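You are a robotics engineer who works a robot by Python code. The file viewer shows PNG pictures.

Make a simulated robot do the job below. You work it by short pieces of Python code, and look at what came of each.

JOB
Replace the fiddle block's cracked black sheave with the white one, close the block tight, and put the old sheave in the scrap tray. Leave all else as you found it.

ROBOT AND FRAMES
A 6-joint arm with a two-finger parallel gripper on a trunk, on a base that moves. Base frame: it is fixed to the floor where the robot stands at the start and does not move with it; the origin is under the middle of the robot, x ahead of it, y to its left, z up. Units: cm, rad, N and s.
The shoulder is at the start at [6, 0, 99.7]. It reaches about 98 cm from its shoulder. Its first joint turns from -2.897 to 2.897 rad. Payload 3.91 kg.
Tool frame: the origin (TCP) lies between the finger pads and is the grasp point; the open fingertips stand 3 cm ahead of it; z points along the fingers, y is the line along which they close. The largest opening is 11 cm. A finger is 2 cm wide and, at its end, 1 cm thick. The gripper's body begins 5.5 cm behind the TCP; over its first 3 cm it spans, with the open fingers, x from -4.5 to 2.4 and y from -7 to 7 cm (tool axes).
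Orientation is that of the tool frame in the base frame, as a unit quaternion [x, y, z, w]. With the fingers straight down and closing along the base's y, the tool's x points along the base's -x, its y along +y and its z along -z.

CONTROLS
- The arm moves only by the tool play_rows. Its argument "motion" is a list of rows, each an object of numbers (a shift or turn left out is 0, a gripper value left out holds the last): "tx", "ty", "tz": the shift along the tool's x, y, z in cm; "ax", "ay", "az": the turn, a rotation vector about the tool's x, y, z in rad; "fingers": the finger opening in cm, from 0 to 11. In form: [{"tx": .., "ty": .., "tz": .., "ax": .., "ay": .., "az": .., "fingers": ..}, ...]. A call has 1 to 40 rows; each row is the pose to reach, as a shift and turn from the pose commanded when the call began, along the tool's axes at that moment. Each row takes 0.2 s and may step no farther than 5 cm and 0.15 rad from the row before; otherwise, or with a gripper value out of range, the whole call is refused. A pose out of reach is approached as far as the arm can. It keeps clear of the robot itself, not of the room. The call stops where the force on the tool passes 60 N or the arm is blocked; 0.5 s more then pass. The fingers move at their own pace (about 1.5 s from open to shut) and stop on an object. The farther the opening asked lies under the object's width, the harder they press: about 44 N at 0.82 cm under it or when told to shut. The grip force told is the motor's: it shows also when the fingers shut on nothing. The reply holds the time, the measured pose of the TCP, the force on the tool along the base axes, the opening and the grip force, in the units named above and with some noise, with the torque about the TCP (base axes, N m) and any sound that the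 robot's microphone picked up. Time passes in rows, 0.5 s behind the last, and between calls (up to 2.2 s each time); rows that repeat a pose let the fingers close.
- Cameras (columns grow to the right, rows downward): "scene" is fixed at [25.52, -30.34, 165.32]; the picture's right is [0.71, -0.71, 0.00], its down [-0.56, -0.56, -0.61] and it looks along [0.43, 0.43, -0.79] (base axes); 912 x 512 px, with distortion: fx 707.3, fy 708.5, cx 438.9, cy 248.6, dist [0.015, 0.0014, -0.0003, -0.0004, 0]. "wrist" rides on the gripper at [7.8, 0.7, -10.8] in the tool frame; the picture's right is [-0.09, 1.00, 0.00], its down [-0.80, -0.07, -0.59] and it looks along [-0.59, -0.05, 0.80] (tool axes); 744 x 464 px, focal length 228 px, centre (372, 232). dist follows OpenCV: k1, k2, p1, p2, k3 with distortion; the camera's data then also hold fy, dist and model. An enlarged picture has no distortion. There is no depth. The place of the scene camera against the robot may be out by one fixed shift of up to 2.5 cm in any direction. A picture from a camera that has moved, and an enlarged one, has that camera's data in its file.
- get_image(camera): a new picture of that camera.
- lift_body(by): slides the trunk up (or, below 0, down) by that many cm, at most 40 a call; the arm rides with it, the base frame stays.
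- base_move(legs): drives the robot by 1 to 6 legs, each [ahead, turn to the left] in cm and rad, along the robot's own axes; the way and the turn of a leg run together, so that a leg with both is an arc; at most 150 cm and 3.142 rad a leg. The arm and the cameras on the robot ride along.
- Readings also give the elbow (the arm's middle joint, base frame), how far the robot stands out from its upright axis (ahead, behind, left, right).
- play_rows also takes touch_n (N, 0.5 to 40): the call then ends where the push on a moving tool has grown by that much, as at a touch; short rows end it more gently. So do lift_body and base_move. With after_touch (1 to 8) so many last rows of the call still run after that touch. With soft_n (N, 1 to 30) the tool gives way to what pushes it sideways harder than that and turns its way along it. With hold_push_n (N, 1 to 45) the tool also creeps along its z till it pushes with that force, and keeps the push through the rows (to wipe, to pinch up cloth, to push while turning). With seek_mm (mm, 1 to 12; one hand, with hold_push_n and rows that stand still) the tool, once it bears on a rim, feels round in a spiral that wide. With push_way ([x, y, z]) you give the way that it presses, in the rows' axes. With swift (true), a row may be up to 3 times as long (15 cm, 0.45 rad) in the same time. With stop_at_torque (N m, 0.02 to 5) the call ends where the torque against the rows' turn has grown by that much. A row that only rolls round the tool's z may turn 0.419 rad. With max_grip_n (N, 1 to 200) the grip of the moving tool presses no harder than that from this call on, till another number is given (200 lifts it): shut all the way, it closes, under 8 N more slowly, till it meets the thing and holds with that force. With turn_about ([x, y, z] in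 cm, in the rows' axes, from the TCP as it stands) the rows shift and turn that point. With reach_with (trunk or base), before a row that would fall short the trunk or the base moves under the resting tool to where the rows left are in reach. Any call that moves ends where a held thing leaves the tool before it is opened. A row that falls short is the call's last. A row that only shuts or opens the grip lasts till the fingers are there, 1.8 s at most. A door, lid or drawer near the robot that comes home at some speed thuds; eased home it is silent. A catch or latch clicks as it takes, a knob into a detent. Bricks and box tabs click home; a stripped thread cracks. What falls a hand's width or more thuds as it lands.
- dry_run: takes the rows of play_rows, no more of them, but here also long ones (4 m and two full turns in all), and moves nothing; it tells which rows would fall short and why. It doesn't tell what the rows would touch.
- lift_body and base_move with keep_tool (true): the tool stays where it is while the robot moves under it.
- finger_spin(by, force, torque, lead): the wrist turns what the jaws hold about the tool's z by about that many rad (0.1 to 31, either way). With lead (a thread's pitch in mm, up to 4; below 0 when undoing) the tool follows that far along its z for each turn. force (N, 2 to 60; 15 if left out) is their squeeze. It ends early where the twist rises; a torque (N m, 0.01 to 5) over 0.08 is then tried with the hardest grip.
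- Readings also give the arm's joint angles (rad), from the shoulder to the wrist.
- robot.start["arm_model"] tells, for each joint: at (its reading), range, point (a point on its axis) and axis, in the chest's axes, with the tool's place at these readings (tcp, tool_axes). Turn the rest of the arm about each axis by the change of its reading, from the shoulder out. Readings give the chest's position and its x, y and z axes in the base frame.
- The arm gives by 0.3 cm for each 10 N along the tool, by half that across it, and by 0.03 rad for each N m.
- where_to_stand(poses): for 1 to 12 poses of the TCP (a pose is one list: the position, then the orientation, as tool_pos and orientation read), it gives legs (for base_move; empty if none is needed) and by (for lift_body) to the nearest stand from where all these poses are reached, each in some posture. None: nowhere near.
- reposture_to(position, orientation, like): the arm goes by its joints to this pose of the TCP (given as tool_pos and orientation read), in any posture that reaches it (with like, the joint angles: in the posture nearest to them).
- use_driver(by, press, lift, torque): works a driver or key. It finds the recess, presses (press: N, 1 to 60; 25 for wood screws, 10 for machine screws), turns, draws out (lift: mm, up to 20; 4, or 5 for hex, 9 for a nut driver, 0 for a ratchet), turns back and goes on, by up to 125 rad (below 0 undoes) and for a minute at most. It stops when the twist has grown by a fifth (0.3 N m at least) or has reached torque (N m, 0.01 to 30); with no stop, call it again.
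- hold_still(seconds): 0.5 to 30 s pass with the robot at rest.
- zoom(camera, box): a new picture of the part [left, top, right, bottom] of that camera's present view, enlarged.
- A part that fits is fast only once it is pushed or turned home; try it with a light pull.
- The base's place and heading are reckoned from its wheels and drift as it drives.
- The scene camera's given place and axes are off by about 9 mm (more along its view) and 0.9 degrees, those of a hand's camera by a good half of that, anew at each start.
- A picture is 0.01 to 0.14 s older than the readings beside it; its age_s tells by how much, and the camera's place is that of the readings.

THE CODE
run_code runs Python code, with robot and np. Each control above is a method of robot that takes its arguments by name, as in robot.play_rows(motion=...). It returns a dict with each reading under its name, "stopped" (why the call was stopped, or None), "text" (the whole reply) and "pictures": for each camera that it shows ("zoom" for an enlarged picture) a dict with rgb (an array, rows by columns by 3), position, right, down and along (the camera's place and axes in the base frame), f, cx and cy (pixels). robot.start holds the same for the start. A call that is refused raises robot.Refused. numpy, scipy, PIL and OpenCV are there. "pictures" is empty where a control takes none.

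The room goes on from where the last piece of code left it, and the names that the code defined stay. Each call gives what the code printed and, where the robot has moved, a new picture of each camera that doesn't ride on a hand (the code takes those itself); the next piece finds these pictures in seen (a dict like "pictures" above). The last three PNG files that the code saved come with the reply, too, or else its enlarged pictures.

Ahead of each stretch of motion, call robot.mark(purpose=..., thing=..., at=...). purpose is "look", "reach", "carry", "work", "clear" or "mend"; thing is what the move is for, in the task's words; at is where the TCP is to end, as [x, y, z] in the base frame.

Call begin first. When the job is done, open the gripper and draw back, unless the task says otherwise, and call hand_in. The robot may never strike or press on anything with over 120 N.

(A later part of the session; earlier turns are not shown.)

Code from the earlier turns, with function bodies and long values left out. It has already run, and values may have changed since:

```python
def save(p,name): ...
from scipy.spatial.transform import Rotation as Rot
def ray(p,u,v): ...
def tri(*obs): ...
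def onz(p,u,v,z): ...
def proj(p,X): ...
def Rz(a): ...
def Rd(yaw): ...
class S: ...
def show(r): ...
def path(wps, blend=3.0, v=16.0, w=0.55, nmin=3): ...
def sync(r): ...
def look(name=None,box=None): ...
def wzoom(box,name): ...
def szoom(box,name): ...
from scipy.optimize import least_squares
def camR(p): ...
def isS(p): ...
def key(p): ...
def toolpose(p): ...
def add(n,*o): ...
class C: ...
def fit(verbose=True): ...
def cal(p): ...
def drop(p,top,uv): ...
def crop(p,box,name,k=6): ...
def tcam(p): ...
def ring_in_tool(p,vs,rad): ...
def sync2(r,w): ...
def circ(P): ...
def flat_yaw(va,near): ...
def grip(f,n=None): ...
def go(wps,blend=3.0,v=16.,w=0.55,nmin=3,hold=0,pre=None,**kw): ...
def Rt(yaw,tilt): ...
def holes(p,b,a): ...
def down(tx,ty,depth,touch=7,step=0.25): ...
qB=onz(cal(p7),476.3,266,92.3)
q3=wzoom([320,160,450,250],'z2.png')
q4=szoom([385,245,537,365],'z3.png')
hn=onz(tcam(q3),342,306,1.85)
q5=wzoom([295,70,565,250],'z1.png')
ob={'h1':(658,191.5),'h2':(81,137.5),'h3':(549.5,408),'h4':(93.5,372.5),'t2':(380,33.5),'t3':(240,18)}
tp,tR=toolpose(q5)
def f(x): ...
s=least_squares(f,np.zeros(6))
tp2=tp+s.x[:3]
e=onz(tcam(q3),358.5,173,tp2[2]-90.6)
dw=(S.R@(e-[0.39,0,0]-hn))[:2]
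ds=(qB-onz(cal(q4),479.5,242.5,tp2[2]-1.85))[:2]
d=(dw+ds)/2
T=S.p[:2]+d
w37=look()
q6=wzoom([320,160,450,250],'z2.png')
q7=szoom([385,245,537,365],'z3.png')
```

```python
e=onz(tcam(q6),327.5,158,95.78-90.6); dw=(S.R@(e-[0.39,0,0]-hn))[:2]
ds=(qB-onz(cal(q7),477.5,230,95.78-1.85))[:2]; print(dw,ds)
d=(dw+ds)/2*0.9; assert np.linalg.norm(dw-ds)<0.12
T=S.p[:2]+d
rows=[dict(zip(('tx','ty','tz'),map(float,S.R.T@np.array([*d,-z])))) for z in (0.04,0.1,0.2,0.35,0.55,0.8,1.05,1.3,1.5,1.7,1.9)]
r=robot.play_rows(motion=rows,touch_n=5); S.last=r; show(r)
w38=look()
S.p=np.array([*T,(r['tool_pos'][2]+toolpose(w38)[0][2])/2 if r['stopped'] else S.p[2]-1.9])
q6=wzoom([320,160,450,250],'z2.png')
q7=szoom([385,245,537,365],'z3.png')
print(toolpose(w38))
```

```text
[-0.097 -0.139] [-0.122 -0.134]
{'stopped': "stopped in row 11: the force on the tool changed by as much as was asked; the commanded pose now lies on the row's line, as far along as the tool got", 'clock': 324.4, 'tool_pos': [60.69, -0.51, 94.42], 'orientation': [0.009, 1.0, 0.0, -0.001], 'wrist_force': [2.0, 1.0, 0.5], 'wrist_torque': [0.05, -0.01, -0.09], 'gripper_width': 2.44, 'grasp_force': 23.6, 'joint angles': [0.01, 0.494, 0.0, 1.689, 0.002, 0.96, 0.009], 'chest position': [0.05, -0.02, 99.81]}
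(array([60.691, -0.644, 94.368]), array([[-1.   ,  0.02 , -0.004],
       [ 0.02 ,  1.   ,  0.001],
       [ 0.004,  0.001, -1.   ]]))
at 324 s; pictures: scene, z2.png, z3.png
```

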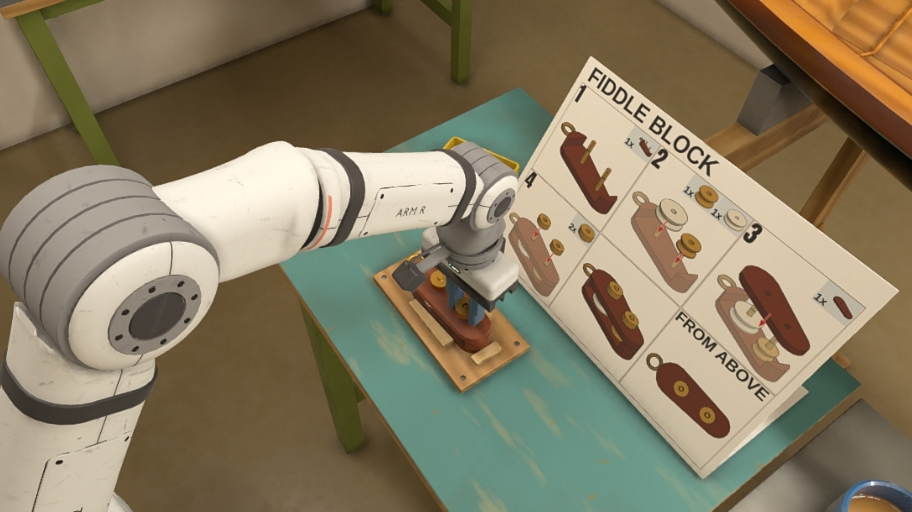

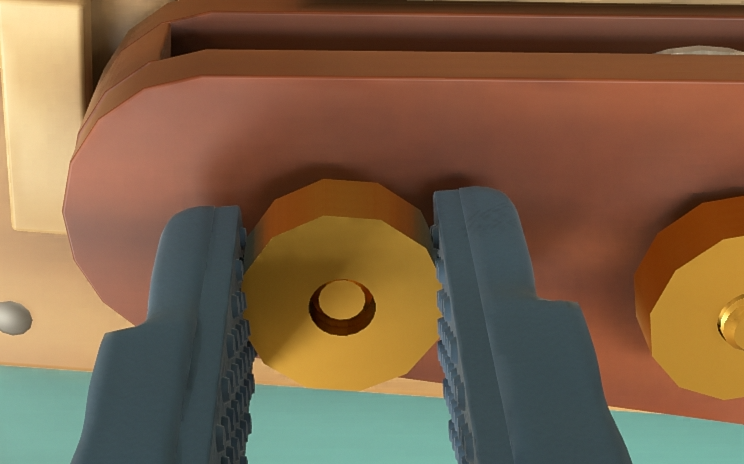

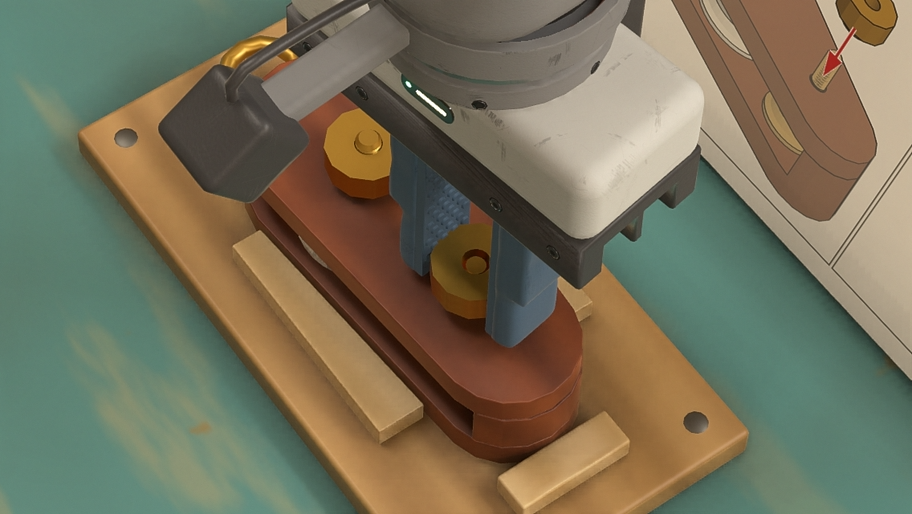

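```python
robot.mark(purpose='work',thing="the fiddle block's first nut",at=[*S.p[:2],93.9])
r=robot.finger_spin(by=31,force=20,torque=0.6,lead=1.0); S.last=r; print(r['text'])
w39=look('z1.png')
r6=wzoom([320,160,450,250],'z2.png')
r7=szoom([385,245,537,365],'z3.png')
print(toolpose(w39))
```

```text
clock: 394.8
tool_pos: [60.62, -0.48, 93.83]
orientation: [0.315, 0.949, -0.003, 0.008]
wrist_force: [0.4, -0.3, 0.2]
mean force: [0.14, 0.11, 0.14]
wrist_torque: [-0.04, 0.01, 0.02]
gripper_width: 3.82
grasp_force: 0.0
joint angles: [0.003, 0.492, 0.0, 1.709, -0.012, 0.93, 0.644]
elbow: [28.29, -0.11, 133.24]
trunk travel left (down, up): [-42.2, 18.8]
robot x, y, heading: [-0.28, -0.14, 0.004]
stands out: [65.8, 26.0, 26.3, 26.3]
chest position: [0.04, -0.03, 99.82]
chest axes: [[1.0, 0.0001, -0.0001], [-0.0001, 1.0, 0.0], [0.0001, 0.0, 1.0]]
fingers rolled: 26.686
strokes: 12
stopped: the twist at the wrist rose to the torque asked for
(array([60.603, -0.56 , 93.847]), array([[-0.801,  0.598,  0.01 ],
       [ 0.598,  0.802, -0.008],
       [-0.012, -0.   , -1.   ]]))
at 395 s; pictures: scene, z1.png, z2.png, z3.png
```

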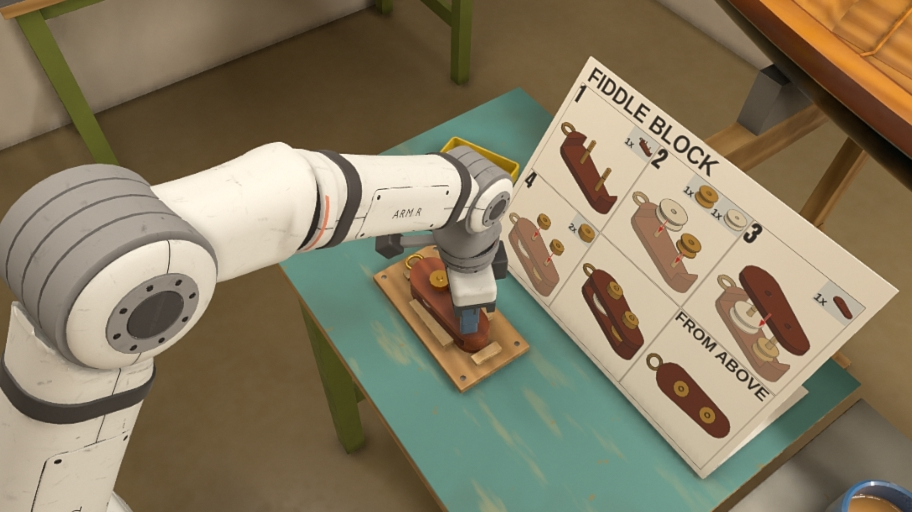

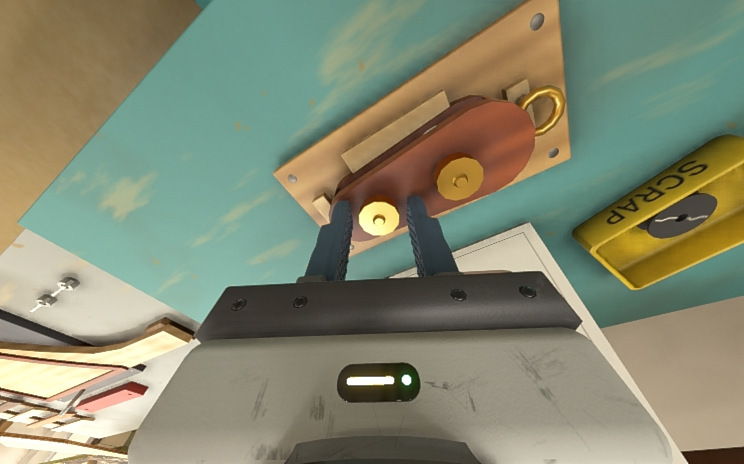

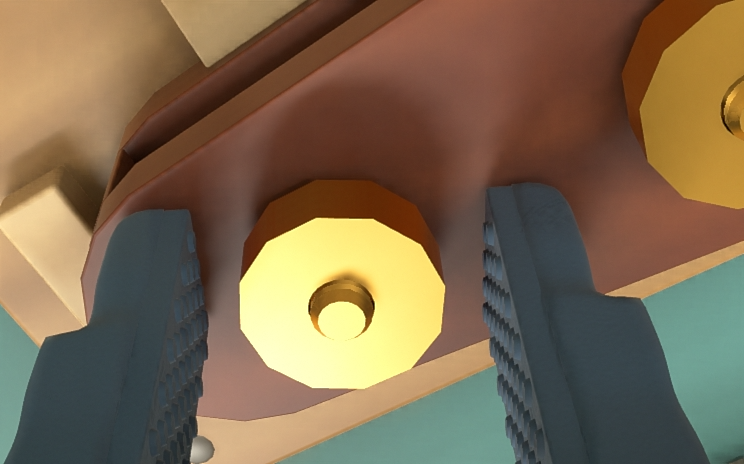

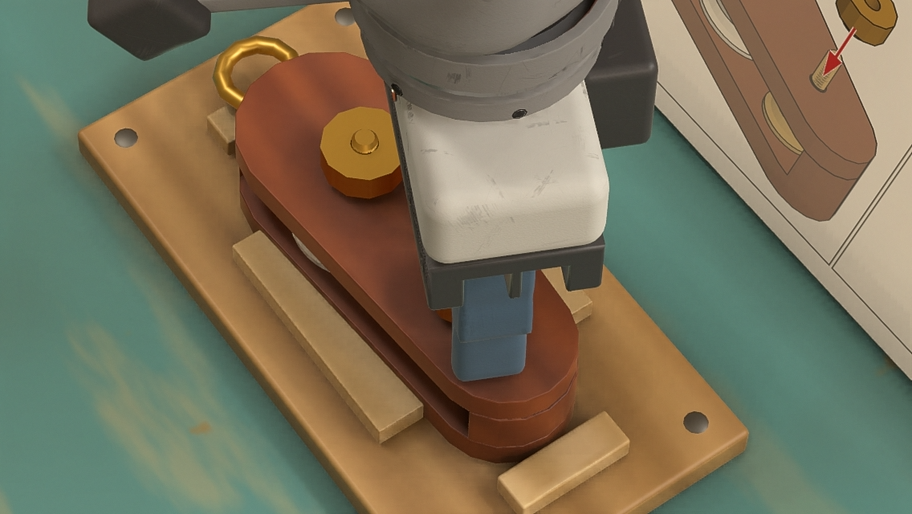

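```python
sync2(S.last,w39); S.f=3.9
robot.mark(purpose='clear',thing="the fiddle block",at=[55,5,110])
r=go([([*S.p[:2],100.0],None,3.9),([55,5,110],Rd(-0.2),11.0)],blend=3,v=11,max_grip_n=200)
w40=look('z1.png')
s6=szoom([385,245,537,365],'z2.png')
s7=szoom([400,125,552,225],'z3.png')
```

```text
{'stopped': None, 'clock': 397.4, 'tool_pos': [54.96, 5.19, 110.19], 'orientation': [0.101, 0.995, 0.0, 0.002], 'wrist_force': [-0.2, -1.0, 0.1], 'wrist_torque': [0.0, 0.02, 0.03], 'gripper_width': 11.02, 'grasp_force': 0.1, 'joint angles': [-0.106, 0.223, 0.0, 1.641, 0.0, 1.272, 0.309], 'chest position': [0.05, -0.03, 99.82]}
cmd [ 55.   5. 110.]
at 397 s; pictures: scene, z1.png, z2.png, z3.png
```

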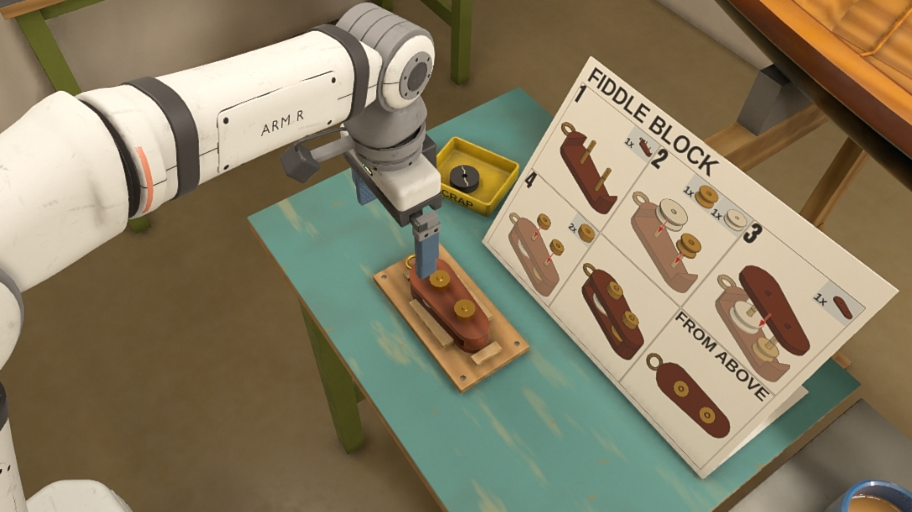

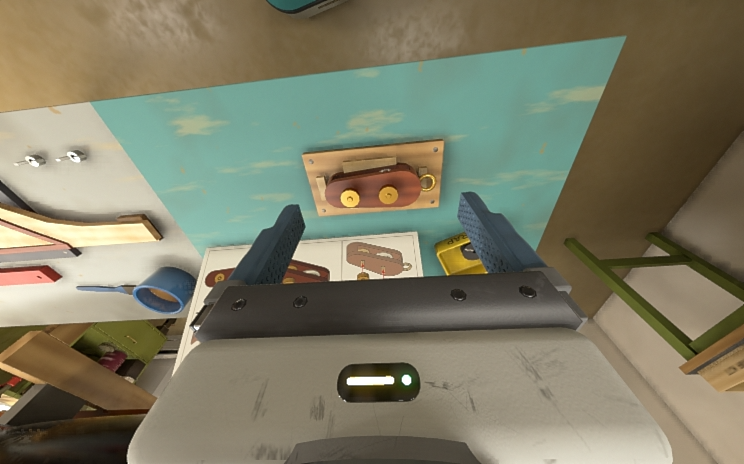

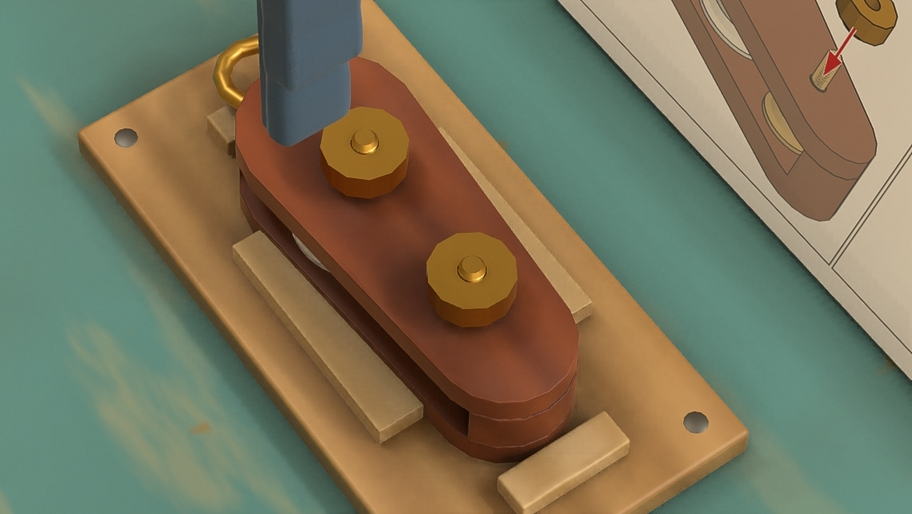

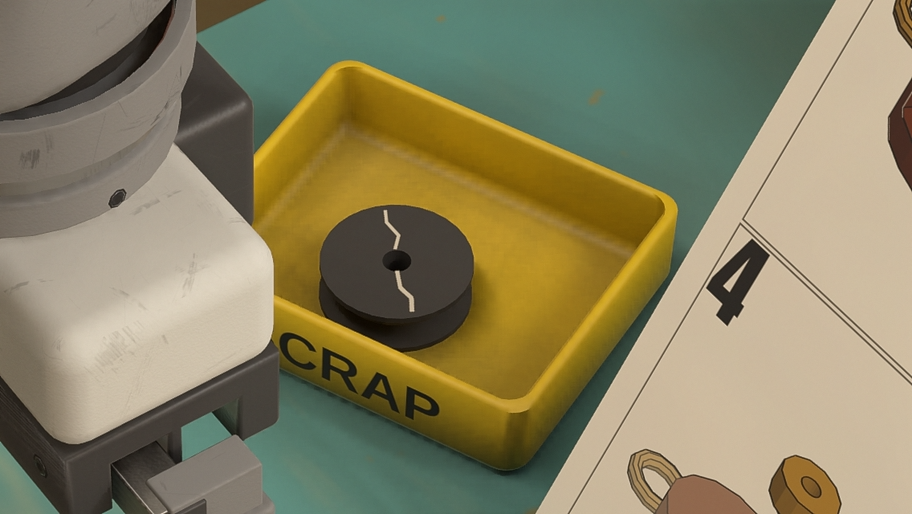

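Request:
hand_in()

```text
Handed in.
```

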